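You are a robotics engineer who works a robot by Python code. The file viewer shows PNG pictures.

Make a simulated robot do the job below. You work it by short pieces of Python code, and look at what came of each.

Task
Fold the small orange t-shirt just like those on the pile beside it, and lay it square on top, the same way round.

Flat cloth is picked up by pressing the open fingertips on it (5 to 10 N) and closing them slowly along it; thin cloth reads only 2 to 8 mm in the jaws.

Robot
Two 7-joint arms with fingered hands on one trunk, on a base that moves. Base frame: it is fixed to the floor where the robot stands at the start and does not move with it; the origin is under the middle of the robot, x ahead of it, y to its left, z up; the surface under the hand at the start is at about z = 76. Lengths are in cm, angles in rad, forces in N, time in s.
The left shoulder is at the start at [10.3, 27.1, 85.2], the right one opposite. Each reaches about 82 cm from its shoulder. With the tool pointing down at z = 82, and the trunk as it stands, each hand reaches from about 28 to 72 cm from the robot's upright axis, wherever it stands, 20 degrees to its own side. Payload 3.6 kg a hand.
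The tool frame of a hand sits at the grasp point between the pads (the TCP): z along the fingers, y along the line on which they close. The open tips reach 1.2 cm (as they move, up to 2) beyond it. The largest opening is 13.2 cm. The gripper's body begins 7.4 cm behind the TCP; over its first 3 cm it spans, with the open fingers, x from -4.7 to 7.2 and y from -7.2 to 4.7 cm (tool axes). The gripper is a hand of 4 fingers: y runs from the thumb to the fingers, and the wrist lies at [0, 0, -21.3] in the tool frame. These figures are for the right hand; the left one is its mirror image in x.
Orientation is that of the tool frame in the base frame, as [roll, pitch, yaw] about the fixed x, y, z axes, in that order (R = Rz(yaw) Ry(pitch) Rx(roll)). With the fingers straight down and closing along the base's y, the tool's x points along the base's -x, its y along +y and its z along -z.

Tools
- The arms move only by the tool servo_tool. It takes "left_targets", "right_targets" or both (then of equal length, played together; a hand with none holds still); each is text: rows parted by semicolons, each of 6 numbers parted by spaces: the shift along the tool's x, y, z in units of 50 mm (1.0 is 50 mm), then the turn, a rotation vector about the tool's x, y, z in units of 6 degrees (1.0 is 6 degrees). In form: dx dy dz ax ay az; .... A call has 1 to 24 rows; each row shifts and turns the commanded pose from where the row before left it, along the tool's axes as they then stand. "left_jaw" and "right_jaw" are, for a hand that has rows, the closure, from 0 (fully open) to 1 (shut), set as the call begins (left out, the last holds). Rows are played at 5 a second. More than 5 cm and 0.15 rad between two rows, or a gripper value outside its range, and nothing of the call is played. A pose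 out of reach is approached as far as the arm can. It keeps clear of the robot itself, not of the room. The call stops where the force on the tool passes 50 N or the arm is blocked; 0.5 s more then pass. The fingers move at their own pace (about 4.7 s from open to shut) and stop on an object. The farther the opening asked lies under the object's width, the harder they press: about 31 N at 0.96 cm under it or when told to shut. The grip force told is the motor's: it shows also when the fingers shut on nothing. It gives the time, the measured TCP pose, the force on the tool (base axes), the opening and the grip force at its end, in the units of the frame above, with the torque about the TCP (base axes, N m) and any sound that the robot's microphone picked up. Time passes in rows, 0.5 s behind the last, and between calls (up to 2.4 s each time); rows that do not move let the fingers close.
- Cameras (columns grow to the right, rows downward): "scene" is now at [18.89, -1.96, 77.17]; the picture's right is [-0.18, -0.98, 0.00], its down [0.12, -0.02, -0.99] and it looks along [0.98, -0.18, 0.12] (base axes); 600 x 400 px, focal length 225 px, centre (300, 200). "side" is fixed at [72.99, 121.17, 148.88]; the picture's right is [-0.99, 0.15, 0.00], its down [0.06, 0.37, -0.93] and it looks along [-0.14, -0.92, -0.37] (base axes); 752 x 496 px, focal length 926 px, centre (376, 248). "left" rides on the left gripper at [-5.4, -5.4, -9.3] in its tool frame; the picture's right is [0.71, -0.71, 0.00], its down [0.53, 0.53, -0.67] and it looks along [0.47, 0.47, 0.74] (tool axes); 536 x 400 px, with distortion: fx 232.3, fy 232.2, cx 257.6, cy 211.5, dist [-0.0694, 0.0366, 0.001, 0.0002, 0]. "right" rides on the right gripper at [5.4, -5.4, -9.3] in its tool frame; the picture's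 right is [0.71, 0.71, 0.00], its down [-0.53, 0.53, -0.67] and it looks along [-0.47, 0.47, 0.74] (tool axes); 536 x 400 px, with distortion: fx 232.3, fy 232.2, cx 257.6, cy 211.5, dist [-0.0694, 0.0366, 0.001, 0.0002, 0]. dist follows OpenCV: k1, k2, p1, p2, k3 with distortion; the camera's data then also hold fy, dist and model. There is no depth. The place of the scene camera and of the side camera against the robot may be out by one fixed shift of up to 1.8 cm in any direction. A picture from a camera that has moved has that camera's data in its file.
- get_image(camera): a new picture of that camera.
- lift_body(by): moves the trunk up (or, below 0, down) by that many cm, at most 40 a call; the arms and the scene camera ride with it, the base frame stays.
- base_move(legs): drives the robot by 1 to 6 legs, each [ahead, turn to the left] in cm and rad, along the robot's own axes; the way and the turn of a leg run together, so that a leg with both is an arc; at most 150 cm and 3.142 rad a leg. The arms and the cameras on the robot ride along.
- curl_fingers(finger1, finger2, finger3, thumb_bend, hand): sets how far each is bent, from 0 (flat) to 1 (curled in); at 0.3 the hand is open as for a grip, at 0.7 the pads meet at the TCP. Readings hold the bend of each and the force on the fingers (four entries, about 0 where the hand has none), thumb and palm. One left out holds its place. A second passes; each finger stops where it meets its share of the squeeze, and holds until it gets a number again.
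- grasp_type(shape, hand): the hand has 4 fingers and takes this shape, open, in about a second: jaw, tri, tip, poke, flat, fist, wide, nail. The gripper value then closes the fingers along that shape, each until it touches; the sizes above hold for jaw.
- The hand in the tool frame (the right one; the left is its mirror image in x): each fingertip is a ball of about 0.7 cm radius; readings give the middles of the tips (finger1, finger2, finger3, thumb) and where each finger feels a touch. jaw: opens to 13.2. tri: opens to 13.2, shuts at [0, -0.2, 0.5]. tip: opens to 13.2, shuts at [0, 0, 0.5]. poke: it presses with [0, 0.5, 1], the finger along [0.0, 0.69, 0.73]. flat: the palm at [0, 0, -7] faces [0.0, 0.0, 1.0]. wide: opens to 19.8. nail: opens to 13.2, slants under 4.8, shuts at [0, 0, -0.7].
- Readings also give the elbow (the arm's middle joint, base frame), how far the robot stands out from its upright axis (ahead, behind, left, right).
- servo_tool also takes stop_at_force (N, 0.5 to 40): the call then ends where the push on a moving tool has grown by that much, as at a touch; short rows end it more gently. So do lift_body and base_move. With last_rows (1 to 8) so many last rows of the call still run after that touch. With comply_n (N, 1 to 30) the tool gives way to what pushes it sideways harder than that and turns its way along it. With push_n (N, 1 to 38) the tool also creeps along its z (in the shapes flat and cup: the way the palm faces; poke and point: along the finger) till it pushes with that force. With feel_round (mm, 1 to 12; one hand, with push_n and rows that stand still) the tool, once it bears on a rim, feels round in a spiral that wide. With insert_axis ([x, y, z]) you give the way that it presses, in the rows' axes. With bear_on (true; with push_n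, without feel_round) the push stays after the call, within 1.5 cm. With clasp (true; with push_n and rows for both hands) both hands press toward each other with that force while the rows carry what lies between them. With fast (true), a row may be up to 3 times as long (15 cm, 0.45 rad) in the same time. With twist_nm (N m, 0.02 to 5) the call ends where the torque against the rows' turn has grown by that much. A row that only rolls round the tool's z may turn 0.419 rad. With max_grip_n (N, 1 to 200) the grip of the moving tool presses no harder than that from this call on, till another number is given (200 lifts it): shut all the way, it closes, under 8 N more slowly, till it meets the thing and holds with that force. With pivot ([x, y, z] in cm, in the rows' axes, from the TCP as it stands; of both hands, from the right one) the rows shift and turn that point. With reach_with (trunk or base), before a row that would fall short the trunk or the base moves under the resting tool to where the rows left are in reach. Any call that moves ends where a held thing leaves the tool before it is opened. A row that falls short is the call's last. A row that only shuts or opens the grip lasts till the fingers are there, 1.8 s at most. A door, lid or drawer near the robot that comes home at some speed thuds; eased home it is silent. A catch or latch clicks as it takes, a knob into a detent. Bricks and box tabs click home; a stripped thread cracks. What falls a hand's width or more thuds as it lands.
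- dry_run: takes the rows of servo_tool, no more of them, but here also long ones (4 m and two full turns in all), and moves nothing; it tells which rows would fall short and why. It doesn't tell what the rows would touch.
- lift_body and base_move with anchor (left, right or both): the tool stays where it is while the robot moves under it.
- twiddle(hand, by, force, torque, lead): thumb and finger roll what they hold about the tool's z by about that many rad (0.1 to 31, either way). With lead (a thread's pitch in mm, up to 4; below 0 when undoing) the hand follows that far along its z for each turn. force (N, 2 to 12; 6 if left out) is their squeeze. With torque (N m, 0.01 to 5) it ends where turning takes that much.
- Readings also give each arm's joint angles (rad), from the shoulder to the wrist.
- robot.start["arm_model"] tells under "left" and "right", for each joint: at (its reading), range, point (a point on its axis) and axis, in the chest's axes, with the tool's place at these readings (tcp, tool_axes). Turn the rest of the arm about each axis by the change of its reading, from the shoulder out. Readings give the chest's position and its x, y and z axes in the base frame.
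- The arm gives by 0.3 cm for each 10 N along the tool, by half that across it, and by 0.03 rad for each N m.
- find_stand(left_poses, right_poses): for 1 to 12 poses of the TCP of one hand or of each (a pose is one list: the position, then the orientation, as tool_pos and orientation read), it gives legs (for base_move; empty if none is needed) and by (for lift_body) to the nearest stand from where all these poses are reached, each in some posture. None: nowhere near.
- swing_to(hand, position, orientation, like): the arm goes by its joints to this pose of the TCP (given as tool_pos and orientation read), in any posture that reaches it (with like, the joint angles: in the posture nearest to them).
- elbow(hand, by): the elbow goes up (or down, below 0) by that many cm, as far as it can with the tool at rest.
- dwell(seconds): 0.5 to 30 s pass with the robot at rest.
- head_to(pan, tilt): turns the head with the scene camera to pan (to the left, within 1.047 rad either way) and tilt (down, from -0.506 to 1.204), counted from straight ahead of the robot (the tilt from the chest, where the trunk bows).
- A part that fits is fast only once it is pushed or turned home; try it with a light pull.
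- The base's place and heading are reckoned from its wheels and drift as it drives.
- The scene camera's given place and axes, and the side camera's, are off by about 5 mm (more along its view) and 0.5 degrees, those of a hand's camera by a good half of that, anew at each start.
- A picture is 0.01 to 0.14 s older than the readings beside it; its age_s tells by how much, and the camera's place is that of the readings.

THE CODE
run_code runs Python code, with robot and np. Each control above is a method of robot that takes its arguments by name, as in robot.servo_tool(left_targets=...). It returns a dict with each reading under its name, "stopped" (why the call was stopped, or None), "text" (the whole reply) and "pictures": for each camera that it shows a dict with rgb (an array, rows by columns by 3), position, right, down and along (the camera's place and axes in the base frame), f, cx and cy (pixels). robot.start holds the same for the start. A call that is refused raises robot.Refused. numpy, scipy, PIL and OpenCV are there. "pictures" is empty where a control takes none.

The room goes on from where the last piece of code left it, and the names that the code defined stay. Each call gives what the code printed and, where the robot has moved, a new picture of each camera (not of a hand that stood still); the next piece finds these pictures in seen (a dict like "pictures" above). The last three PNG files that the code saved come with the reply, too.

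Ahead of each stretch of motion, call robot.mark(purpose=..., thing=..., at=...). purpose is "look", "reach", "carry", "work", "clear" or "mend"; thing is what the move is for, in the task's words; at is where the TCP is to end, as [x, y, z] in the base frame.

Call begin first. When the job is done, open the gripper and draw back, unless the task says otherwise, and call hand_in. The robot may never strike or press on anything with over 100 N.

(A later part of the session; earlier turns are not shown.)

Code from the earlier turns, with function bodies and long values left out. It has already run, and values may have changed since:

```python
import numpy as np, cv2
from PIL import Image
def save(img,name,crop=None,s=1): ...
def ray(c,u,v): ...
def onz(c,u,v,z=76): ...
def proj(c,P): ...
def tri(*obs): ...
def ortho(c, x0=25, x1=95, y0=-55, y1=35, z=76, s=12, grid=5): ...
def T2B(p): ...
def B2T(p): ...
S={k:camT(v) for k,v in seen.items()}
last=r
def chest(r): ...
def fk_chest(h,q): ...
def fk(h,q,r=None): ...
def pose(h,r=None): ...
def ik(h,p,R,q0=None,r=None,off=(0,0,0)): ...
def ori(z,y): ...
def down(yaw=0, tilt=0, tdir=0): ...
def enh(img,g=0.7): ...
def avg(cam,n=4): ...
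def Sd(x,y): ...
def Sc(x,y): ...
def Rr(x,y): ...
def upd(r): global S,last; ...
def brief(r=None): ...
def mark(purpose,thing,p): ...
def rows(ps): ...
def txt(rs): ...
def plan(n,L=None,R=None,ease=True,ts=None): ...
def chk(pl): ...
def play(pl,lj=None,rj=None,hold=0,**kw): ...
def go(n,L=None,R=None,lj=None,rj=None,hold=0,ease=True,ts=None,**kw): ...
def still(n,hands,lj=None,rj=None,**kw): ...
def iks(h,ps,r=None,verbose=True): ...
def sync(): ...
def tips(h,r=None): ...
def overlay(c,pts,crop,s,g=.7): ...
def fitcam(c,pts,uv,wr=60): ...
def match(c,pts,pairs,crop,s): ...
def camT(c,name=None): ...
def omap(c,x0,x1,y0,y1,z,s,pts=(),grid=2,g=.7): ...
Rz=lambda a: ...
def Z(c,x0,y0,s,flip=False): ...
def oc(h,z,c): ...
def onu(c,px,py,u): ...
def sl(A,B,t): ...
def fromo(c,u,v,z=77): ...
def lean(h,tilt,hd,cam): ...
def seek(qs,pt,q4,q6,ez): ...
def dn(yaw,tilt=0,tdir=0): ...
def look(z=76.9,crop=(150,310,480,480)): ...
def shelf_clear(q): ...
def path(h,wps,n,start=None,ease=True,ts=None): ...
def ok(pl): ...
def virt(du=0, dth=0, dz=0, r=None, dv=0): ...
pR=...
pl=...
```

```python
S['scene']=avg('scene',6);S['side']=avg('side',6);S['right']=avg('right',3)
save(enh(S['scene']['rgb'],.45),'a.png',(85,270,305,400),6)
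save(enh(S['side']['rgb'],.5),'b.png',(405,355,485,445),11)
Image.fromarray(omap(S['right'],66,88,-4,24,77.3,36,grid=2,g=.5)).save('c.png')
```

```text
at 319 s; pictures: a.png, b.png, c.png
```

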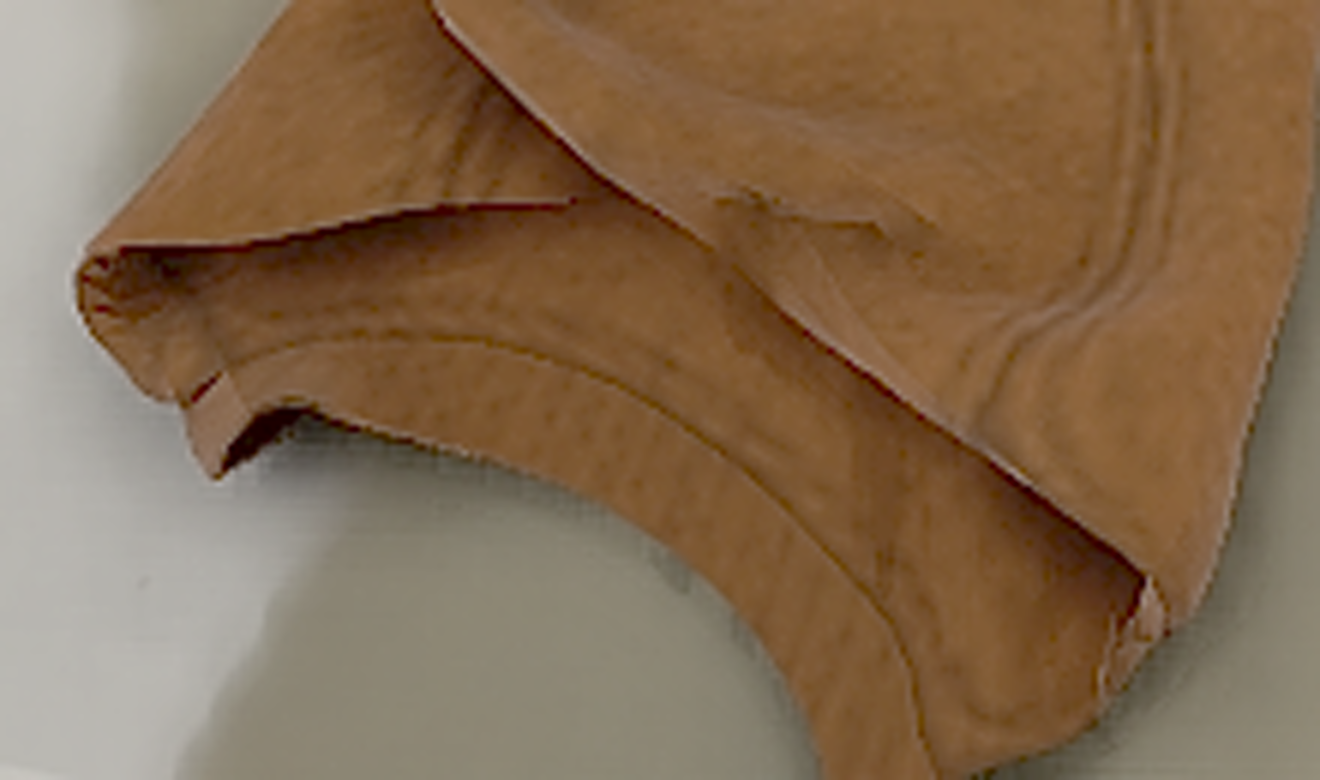

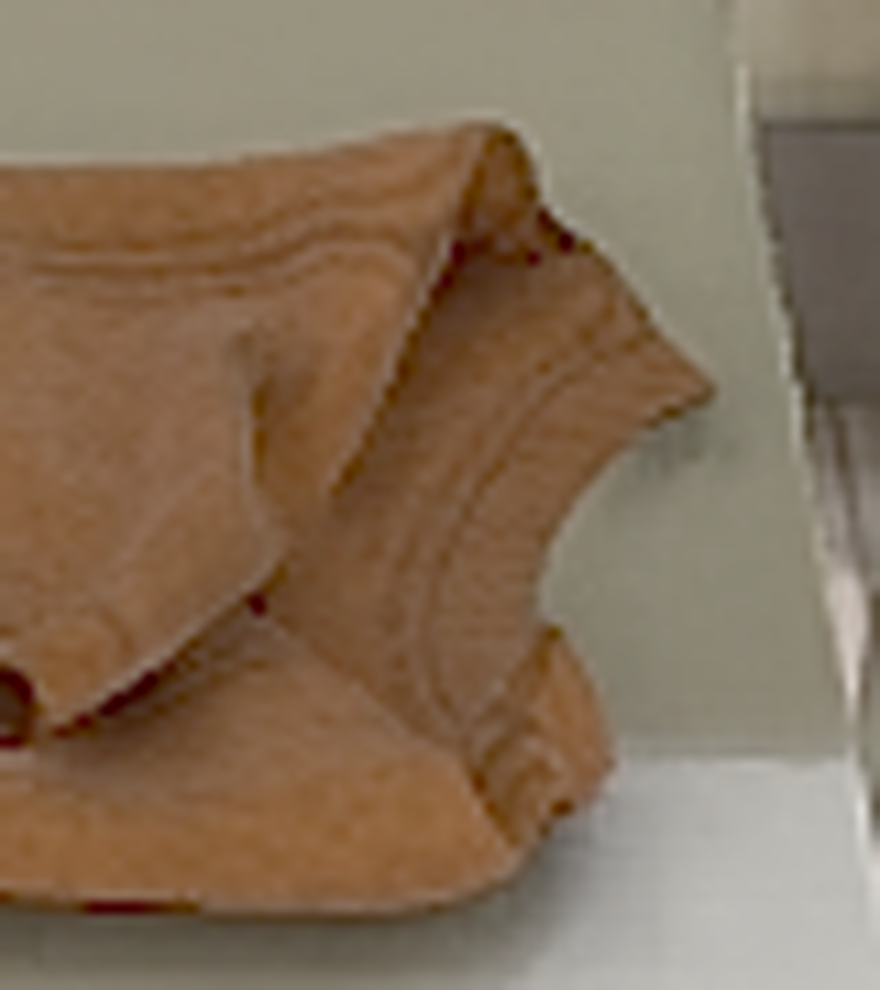

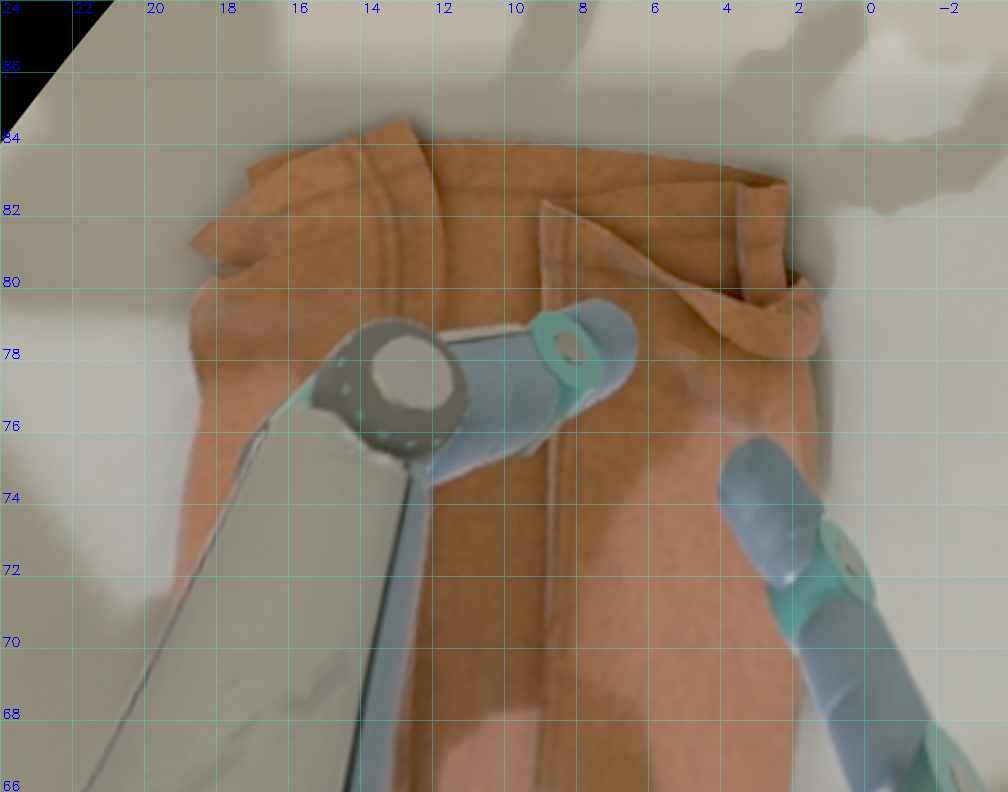

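```python
pl=plan(21,L=[([74,19,84.5],dn(140)),([78.6,17.6,82.5],dn(162)),([78.6,17.6,79.9],dn(168))],R=[([78.3,2.4,83.5],dn(60,2,30)),([78.2,2.4,82.5],dn(25,0,30)),([78.2,2.4,80.3],dn(12))],ts=[0,.6,.85,1])
if ok(pl):
    play(pl,lj=.76,rj=.76)
    S['right']=avg('right',3);S['left']=avg('left',3);S['side']=avg('side',2)
    Image.fromarray(omap(S['right'],70,88,-6,12,77.3,40,pts=[t[:2] for t in tips('right')],grid=2,g=.5)).save('a.png')
    Image.fromarray(omap(S['left'],70,88,8,26,77.3,40,pts=[t[:2] for t in tips('left')],grid=2,g=.5)).save('b.png')
    print(tips('left').round(2),tips('right').round(2))
```

```text
t=323.6 stopped=None
 left p=[78.6  17.67 79.89] z=[ 0. -0. -1.] y=[-0.2  -0.98  0.  ] F=[-0.4  0.6 -0.2] open=3.05 grip=0.1 ff=[0.0, 0.1, 0.0, 0.0, 0.1, 0.0]
 right p=[78.13  2.43 80.3 ] z=[ 0. -0. -1.] y=[-0.2   0.98 -0.  ] F=[ 0.5  0.2 -0.1] open=3.36 grip=0.1 ff=[0.1, 0.0, 0.0, 0.1, 0.0, 0.0]
[[69.16 19.66 80.83]
 [78.14 15.48 79.41]
 [87.68 15.77 80.55]
 [79.1  19.88 79.27]] [[68.75  0.48 81.29]
 [77.68  4.62 79.8 ]
 [87.65  4.4  81.36]
 [78.59  0.2  79.8 ]]
at 324 s; pictures: scene, right, left, side, a.png, b.png
```

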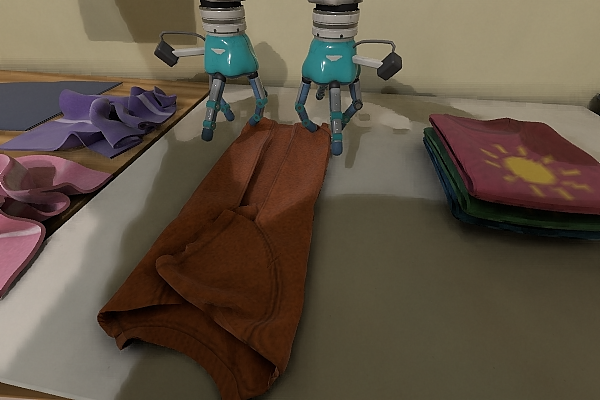

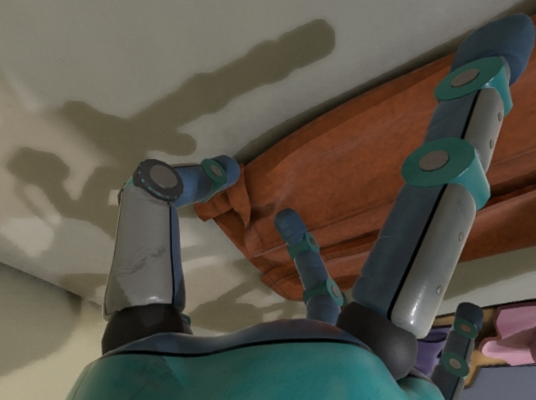

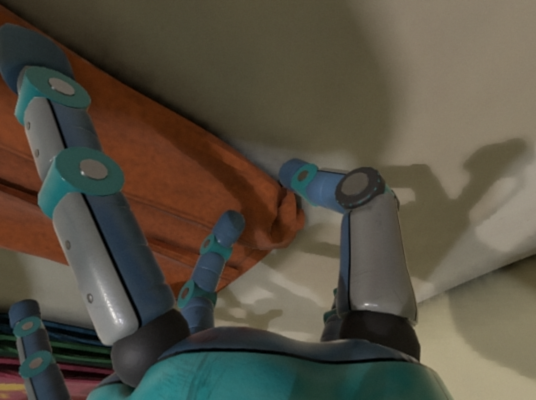

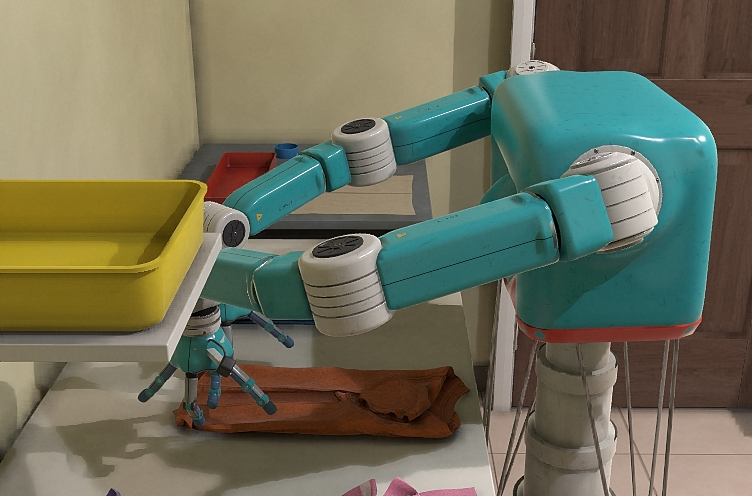

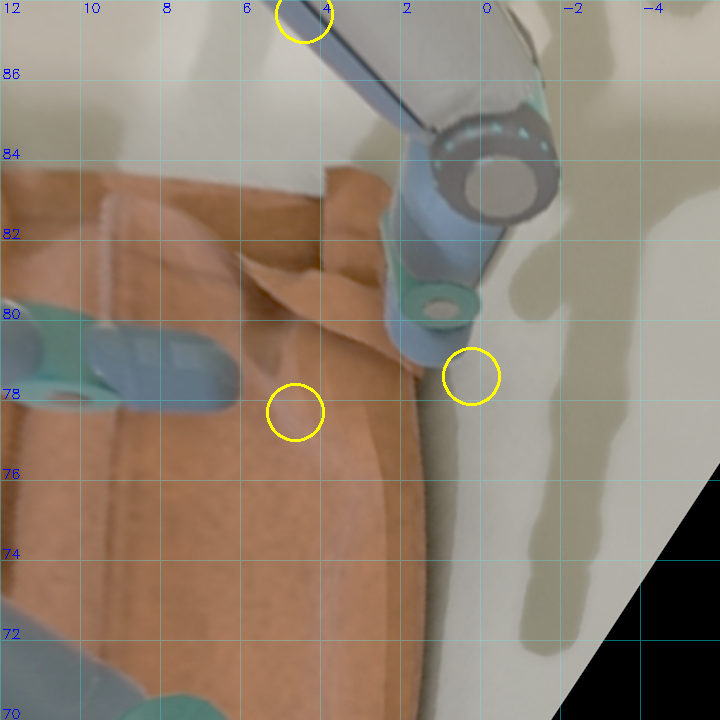

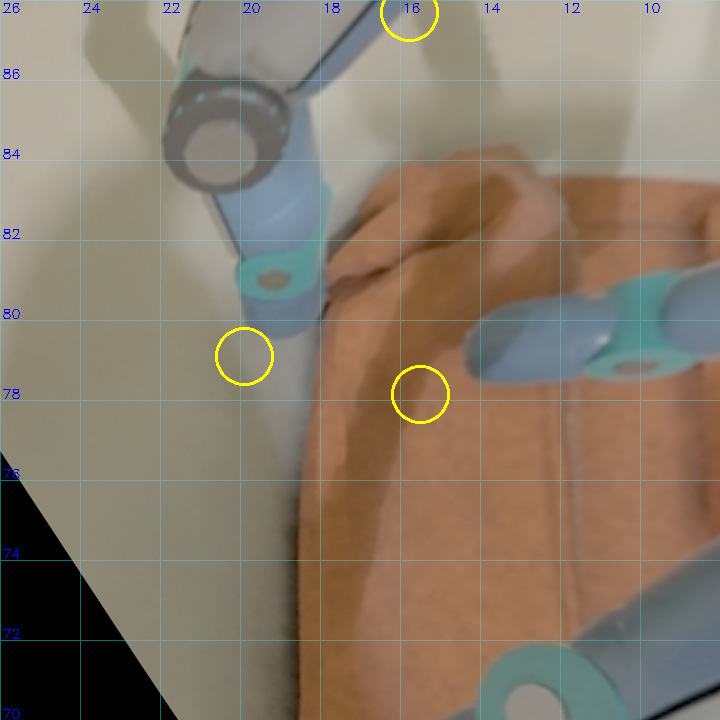

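```python
go(4,L=[([78.9,17.35,77.75],dn(168))],R=[([78.3,2.5,78.15],dn(12))])
mark('work','hem of the orange t-shirt',[78.3,2.5,77.9])
still(11,['left','right'],lj=1,rj=1,push_n=5.5,max_grip_n=7)
still(2,['left','right'],max_grip_n=20)
S['right']=avg('right',3);S['left']=avg('left',3);S['scene']=avg('scene',3)
save(enh(S['right']['rgb'],.5),'a.png',(120,60,400,300),3)
save(enh(S['left']['rgb'],.5),'b.png',(120,60,400,300),3)
save(enh(S['scene']['rgb'],.5),'c.png',(190,80,380,210),6)
```

```text
t=324.9 stopped=None
 left p=[78.98 17.38 77.78] z=[-0. -0. -1.] y=[-0.21 -0.98  0.  ] F=[-0.7  0.4  0.3] open=3.05 grip=0.1 ff=[0.0, 0.1, 0.1, 0.0, 0.0, 0.0]
 right p=[78.33  2.52 78.16] z=[ 0. -0. -1.] y=[-0.21  0.98 -0.  ] F=[0.6 0.3 0.2] open=3.36 grip=0.1 ff=[0.0, 0.1, 0.0, 0.0, 0.0, 0.0]
t=329.1 stopped=None
 left p=[78.95 17.25 77.7 ] z=[ 0. -0. -1.] y=[-0.21 -0.98  0.  ] F=[-1.8 -0.6  6.3] open=0.00 grip=7.4 ff=[0.0, 0.1, 0.0, 0.0, 0.0, 0.0]
 right p=[78.34  2.55 78.03] z=[ 0. -0. -1.] y=[-0.2   0.98 -0.  ] F=[-0.4  0.3  5.4] open=0.00 grip=7.4 ff=[0.0, 0.1, 0.0, 0.0, 0.0, 0.0]
t=330.0 stopped=None
 left p=[78.95 17.24 77.69] z=[ 0. -0. -1.] y=[-0.21 -0.98  0.  ] F=[-1.7 -1.   5.9] open=0.00 grip=20.2 ff=[0.1, 0.1, 0.1, 0.0, 0.1, 0.0]
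 right p=[78.35  2.53 78.  ] z=[ 0. -0. -1.] y=[-0.2   0.98 -0.  ] F=[-0.1  0.2  4.5] open=0.00 grip=19.5 ff=[0.1, 0.1, 0.0, 0.0, 0.0, 0.0]
at 330 s; pictures: scene, right, left, side, a.png, b.png, c.png
```

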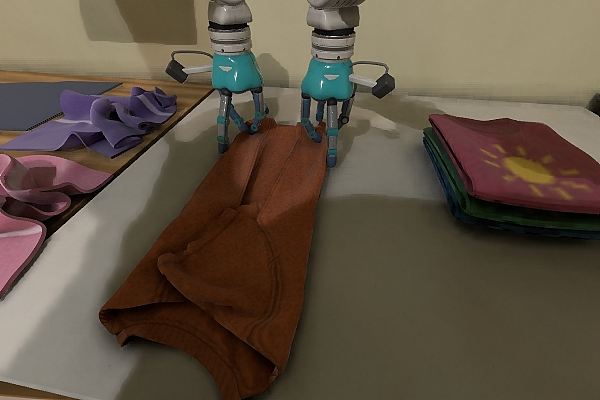

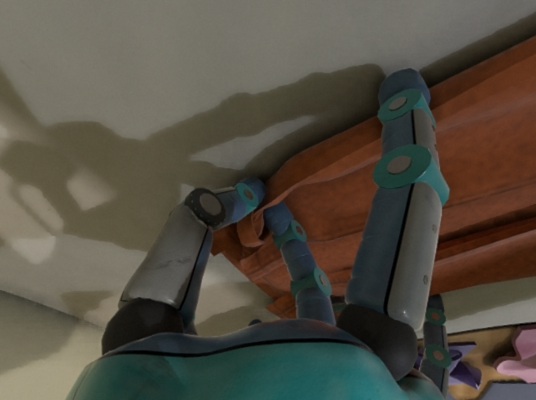

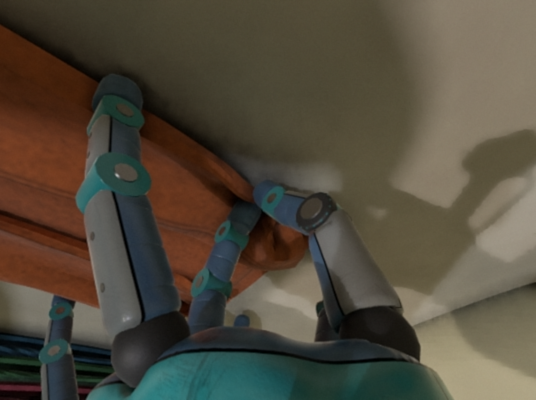

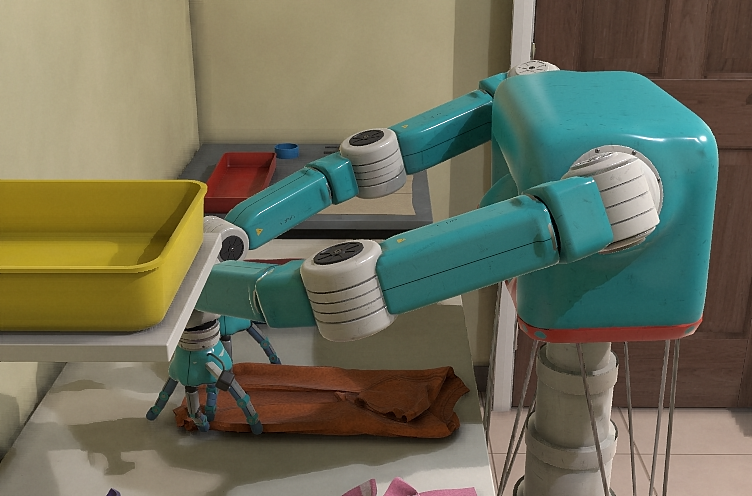

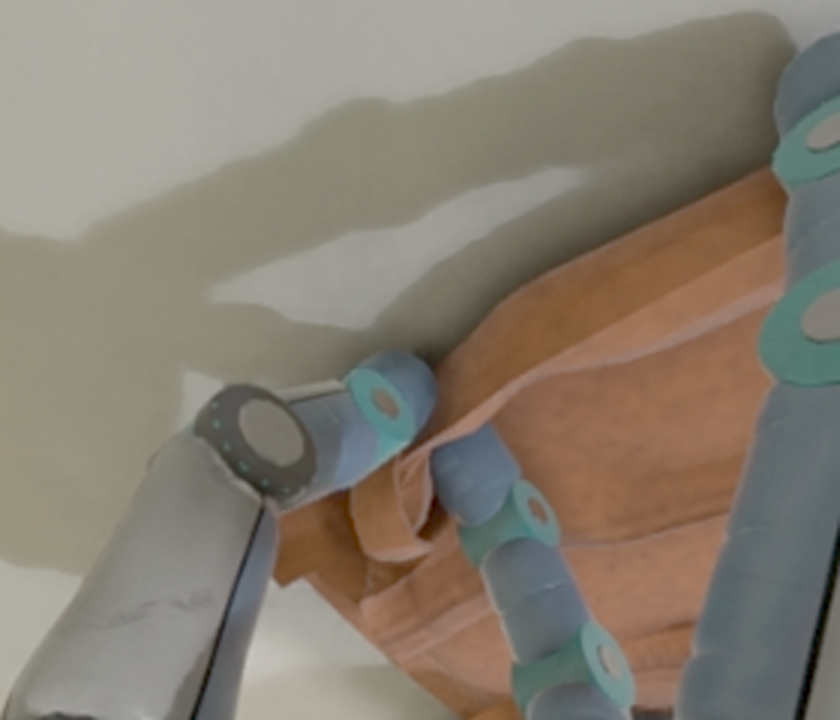

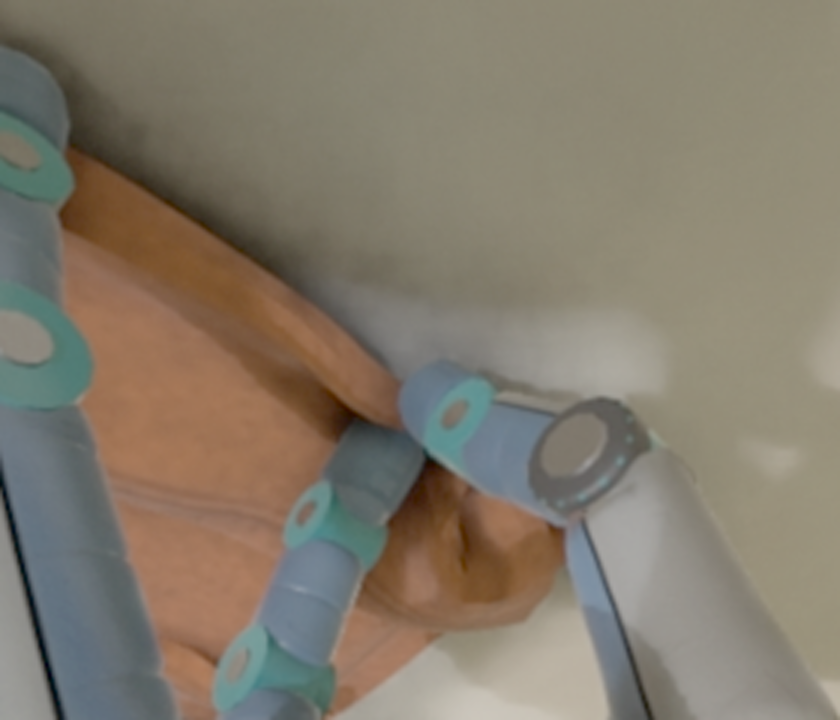

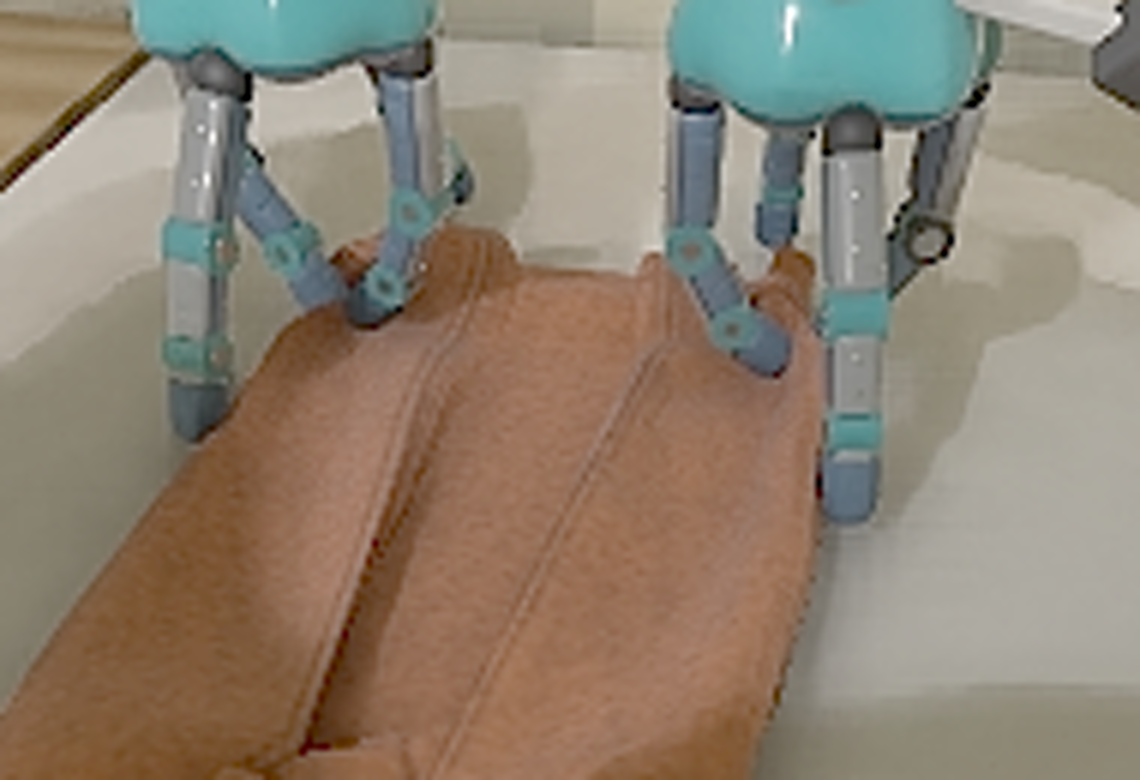

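```python
def arcL(ph,yaw,tilt):
    a=np.radians(ph); f=(1-np.cos(a))/2
    return ([63.1+15.85*np.cos(a),17.3+1.3*f,77.7+13*np.sin(a)+1.8*f],dn(yaw,tilt,-90))
def arcR(ph,yaw,tilt):
    a=np.radians(ph); f=(1-np.cos(a))/2
    return ([62.55+15.8*np.cos(a),2.45+.9*f,78.0+13*np.sin(a)+1.8*f],dn(yaw,tilt,90))
pl=plan(5,L=[arcL(10,160,5),arcL(20,148,12)],R=[arcR(10,16,5),arcR(20,23,12)])
if ok(pl):
    mark('work','hem of the orange t-shirt',[46.8,3.4,79.8])
    play(pl)
    S['right']=avg('right',3);S['left']=avg('left',3);S['scene']=avg('scene',3);S['side']=avg('side',2)
    save(enh(S['side']['rgb'],.6),'a.png',(130,310,480,480),4)
    save(np.hstack([enh(S['left']['rgb'],.5),enh(S['right']['rgb'],.5)]),'b.png',None,1.4)
    save(enh(S['scene']['rgb'],.5),'c.png',(190,60,380,210),6)
```

```text
t=331.5 stopped=None
 left p=[77.98 17.44 81.98] z=[-0.   -0.21 -0.98] y=[-0.53 -0.83  0.18] F=[-0.8 -0.  -0.4] open=0.00 grip=20.0 ff=[0.1, 0.0, 0.0, 0.1, 0.0, 0.0]
 right p=[77.36  2.43 82.24] z=[-0.    0.21 -0.98] y=[-0.39  0.9   0.19] F=[ 0.6  0.5 -0.4] open=0.00 grip=20.2 ff=[0.0, 0.0, 0.0, 0.1, 0.1, 0.1]
at 332 s; pictures: scene, right, left, side, a.png, b.png, c.png
```

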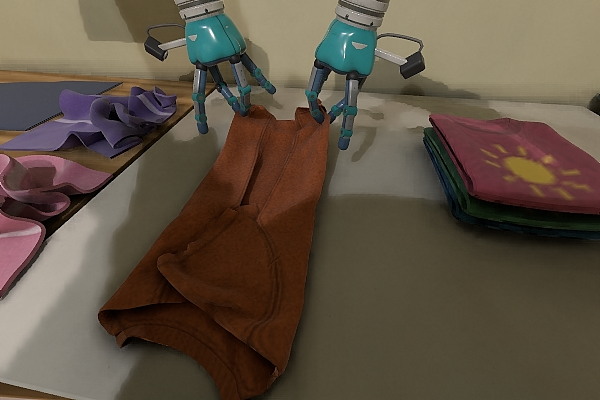

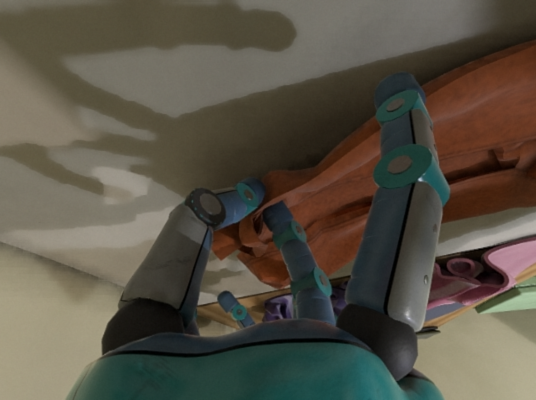

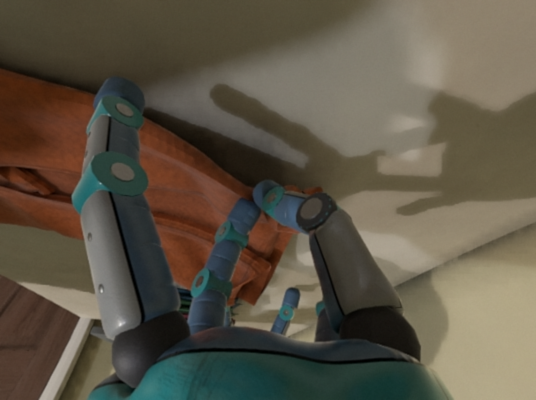

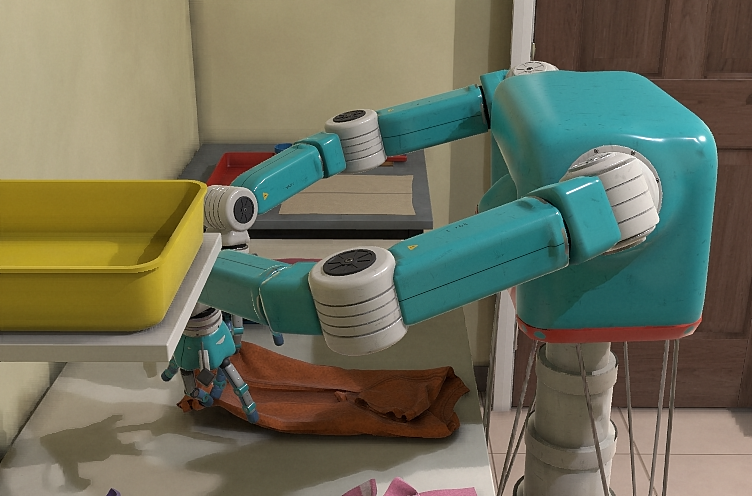

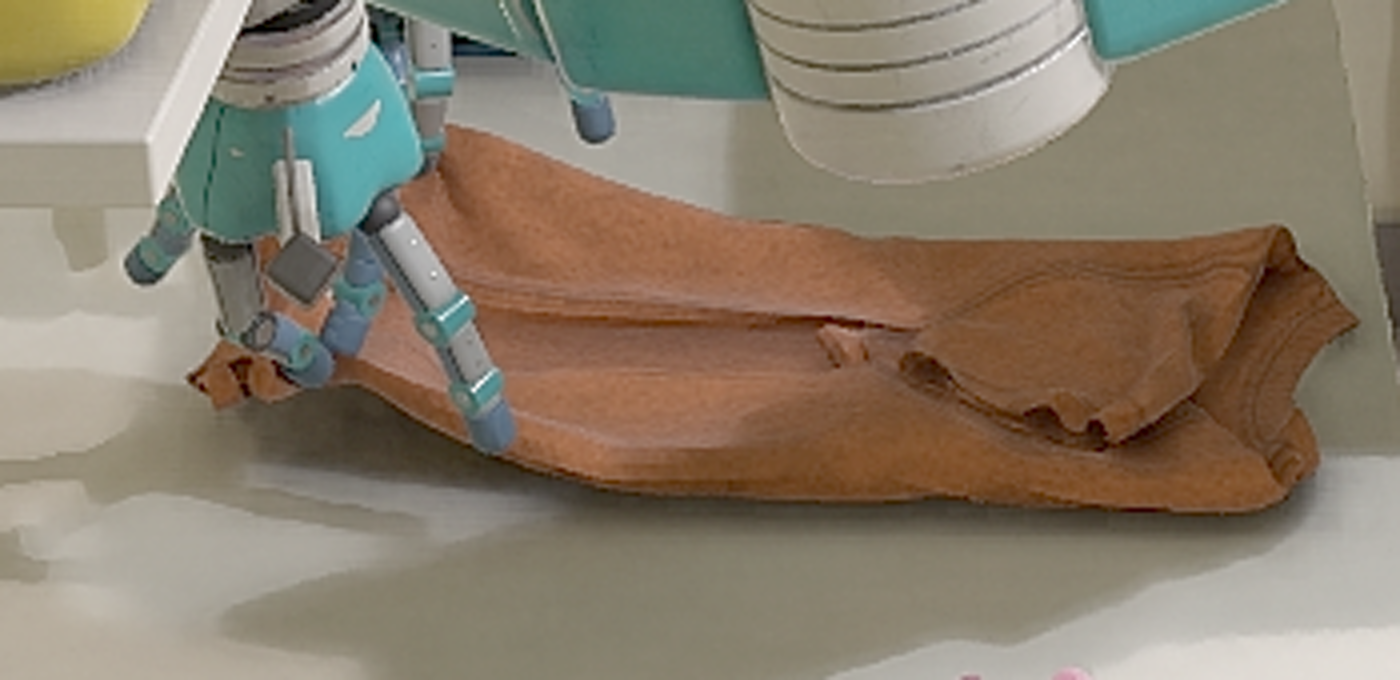

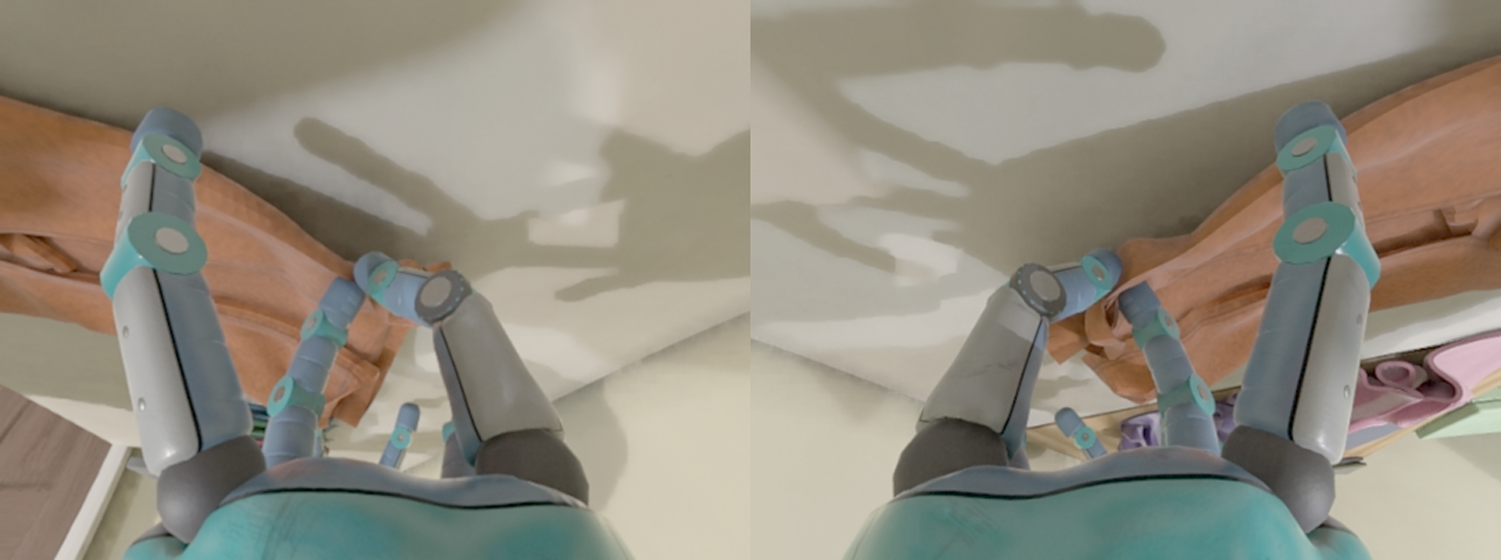

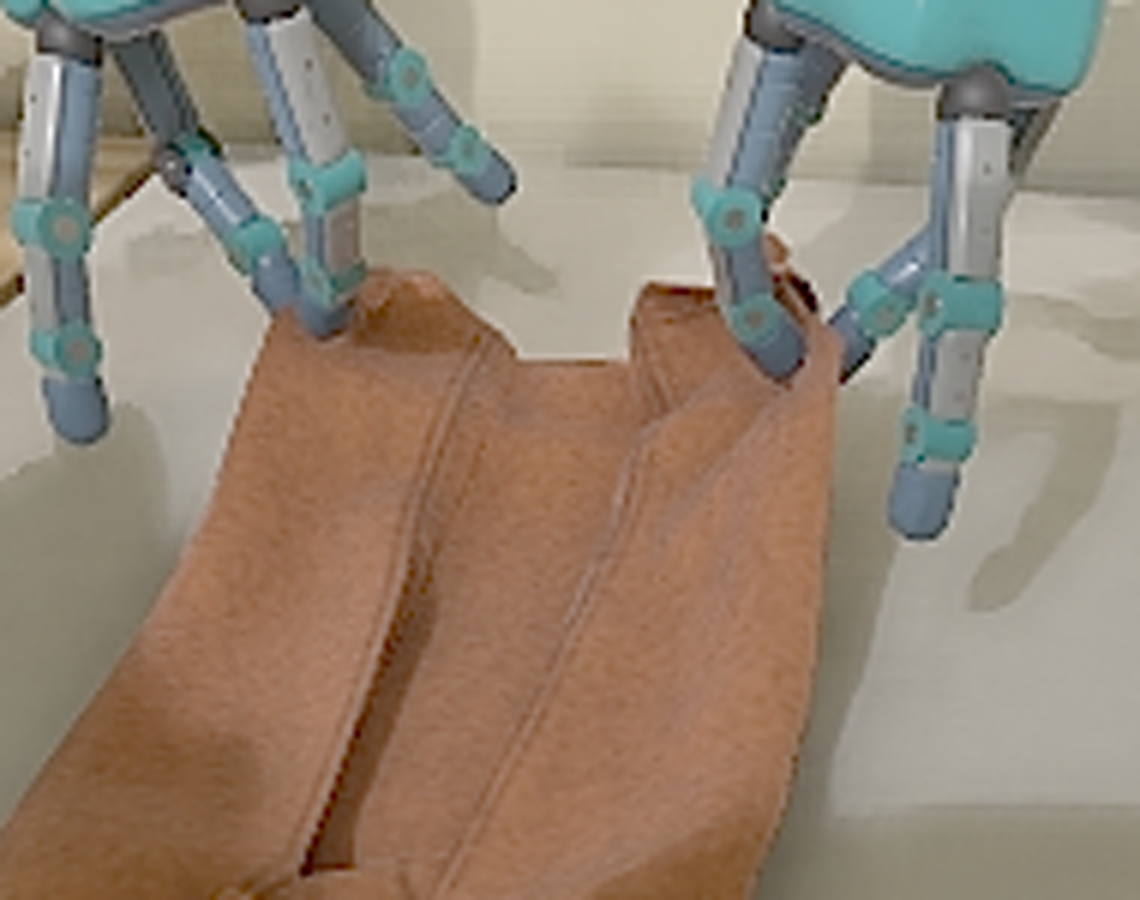

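```python
def sh(w,dv): return (np.array(w[0])+[0,dv,0],w[1])
pl=plan(14,L=[sh(arcL(37,125,22),.2),sh(arcL(55,102,30),.3),sh(arcL(72,80,35),.3)],R=[sh(arcR(37,37,22),-.2),sh(arcR(55,53,30),-.3),sh(arcR(72,70,35),-.3)],ts=[0,1/3,2/3,1])
qs,es=iks('left',pl['left']); print([shelf_clear(q) for q in qs])
print(ok(pl))
def tipsat(h,p,R):
    p0,R0=pose(h); return (tips(h)-p0)@R0@R.T+p
print([round(float(np.min(np.linalg.norm(tipsat('left',*a)[:,None]-tipsat('right',*b)[None],axis=2))),1) for a,b in zip(pl['left'],pl['right'])])
```

```text
left max err 0.00 q end [ 0.98  1.06 -0.92  1.86 -1.38  1.13  0.68]
[np.float64(6.9), np.float64(6.6), np.float64(6.3), np.float64(5.8), np.float64(5.5), np.float64(5.0), np.float64(4.7), np.float64(4.4), np.float64(4.3), np.float64(4.2), np.float64(4.3), np.float64(4.4), np.float64(4.7), np.float64(4.9), np.float64(5.1)]
True
[7.7, 7.2, 6.6, 6.0, 5.3, 4.8, 4.3, 4.0, 3.9, 3.9, 3.9, 4.1, 4.2, 4.3, 4.5]
at 332 s; pictures: scene, side
```

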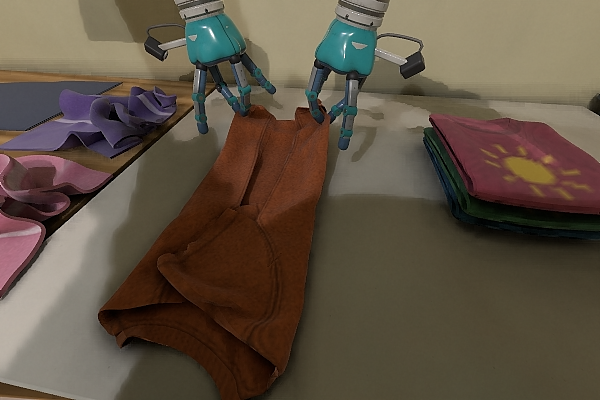

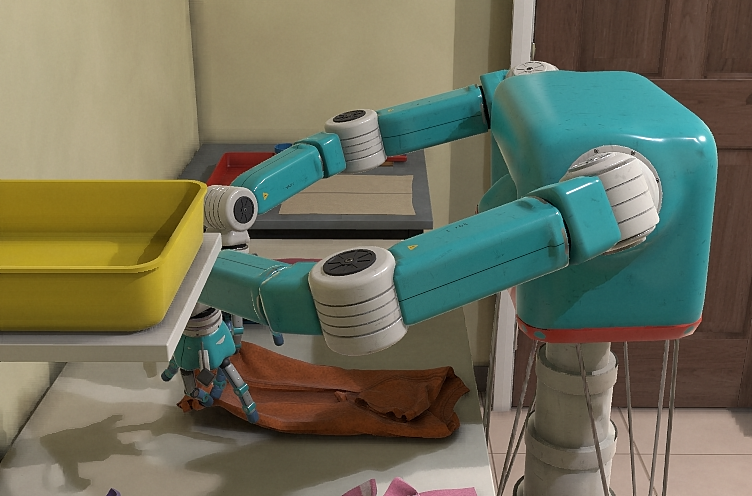

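```python
def wL(ph,yaw,tilt,td,dv=.3): return (sh(arcL(ph,0,0),dv)[0],dn(yaw,tilt,td))
def wR(ph,yaw,tilt,td,dv=-.3): return (sh(arcR(ph,0,0),dv)[0],dn(yaw,tilt,td))
pl=plan(14,L=[wL(37,140,18,-45,.2),wL(55,130,25,-35),wL(72,118,30,-38)],R=[wR(37,45,22,85,-.2),wR(55,68,30,85),wR(72,90,35,85)],ts=[0,1/3,2/3,1])
qs,es=iks('left',pl['left']); print([float(shelf_clear(q)) for q in qs])
print(ok(pl))
print([round(float(np.min(np.linalg.norm(tipsat('left',*a)[:,None]-tipsat('right',*b)[None],axis=2))),1) for a,b in zip(pl['left'],pl['right'])])
print(B2T(last['left_elbow']).round(1), [x.round(1) for x in fk('left',qs[-1])[2]])
```

```text
left max err 0.00 q end [ 1.17  1.13 -1.19  2.2  -2.05  1.09  1.91]
[6.9, 6.8, 6.6, 6.7, 6.9, 7.4, 7.9, 8.6, 9.6, 10.6, 11.4, 12.1, 12.8, 13.4, 14.0]
True
[7.7, 7.3, 6.9, 6.4, 5.8, 5.3, 4.8, 4.5, 4.3, 4.2, 4.2, 4.2, 4.3, 4.5, 4.6]
[ 56.4  40.6 107.3] [array([ 26. ,  22.7, 112.8]), array([ 27.9,  29.2, 113.9]), array([ 33.8,  36.5, 113.4]), array([ 49.6,  51.7, 111.8]), array([ 54.7,  43.5, 110.7]), array([ 59.6,  24.6, 109.1]), array([ 61.8,  22.9, 104.4])]
at 332 s; pictures: scene, side
```

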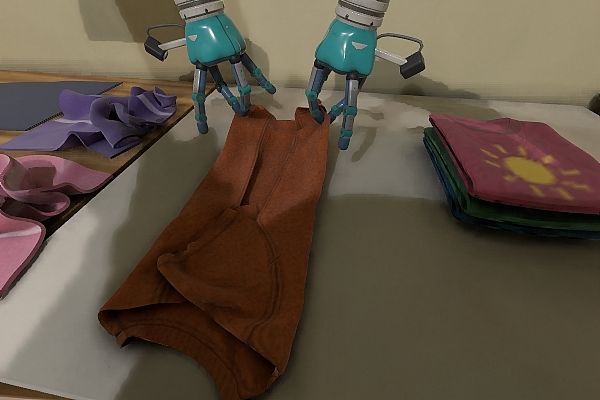

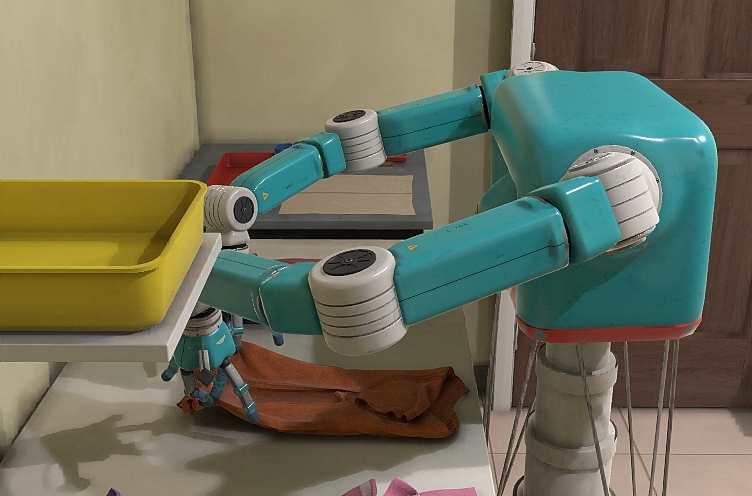

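```python
pl=plan(14,L=[wL(37,140,20,-35,.2),wL(55,130,25,-33),wL(72,116,30,-40)],R=[wR(37,45,22,85,-.2),wR(55,68,30,85),wR(72,92,35,85)],ts=[0,1/3,2/3,1])
qs,es=iks('left',pl['left']); print([float(shelf_clear(q)) for q in qs])
def look2(cs=(150,0,420,300)):
    S['right']=avg('right',2);S['left']=avg('left',2);S['scene']=avg('scene',3);S['side']=avg('side',2)
    save(enh(S['side']['rgb'],.6),'a.png',(150,250,500,470),4)
    save(np.hstack([enh(S['left']['rgb'],.5),enh(S['right']['rgb'],.5)]),'b.png',None,1.4)
    save(enh(S['scene']['rgb'],.5),'c.png',cs,3.5)
if ok(pl):
    play(pl); look2((90,0,420,330))
```

```text
left max err 0.00 q end [ 1.18  1.14 -1.2   2.2  -2.03  1.06  1.86]
[6.9, 6.8, 6.8, 7.0, 7.5, 8.2, 8.7, 9.2, 10.0, 10.7, 11.4, 12.1, 12.7, 13.2, 13.7]
t=335.0 stopped=None
 left p=[67.99 17.98 90.62] z=[ 0.38 -0.32 -0.87] y=[-0.86 -0.47 -0.2 ] F=[-0.5 -0.1 -0.3] open=0.00 grip=20.0 ff=[0.1, 0.1, 0.1, 0.0, 0.0, 0.0]
 right p=[67.39  2.45 90.9 ] z=[ 0.06  0.57 -0.82] y=[-1.   -0.01 -0.08] F=[ 1.   0.5 -0.6] open=0.00 grip=20.0 ff=[0.0, 0.1, 0.0, 0.0, 0.0, 0.1]
at 335 s; pictures: scene, right, left, side, a.png, b.png, c.png
```

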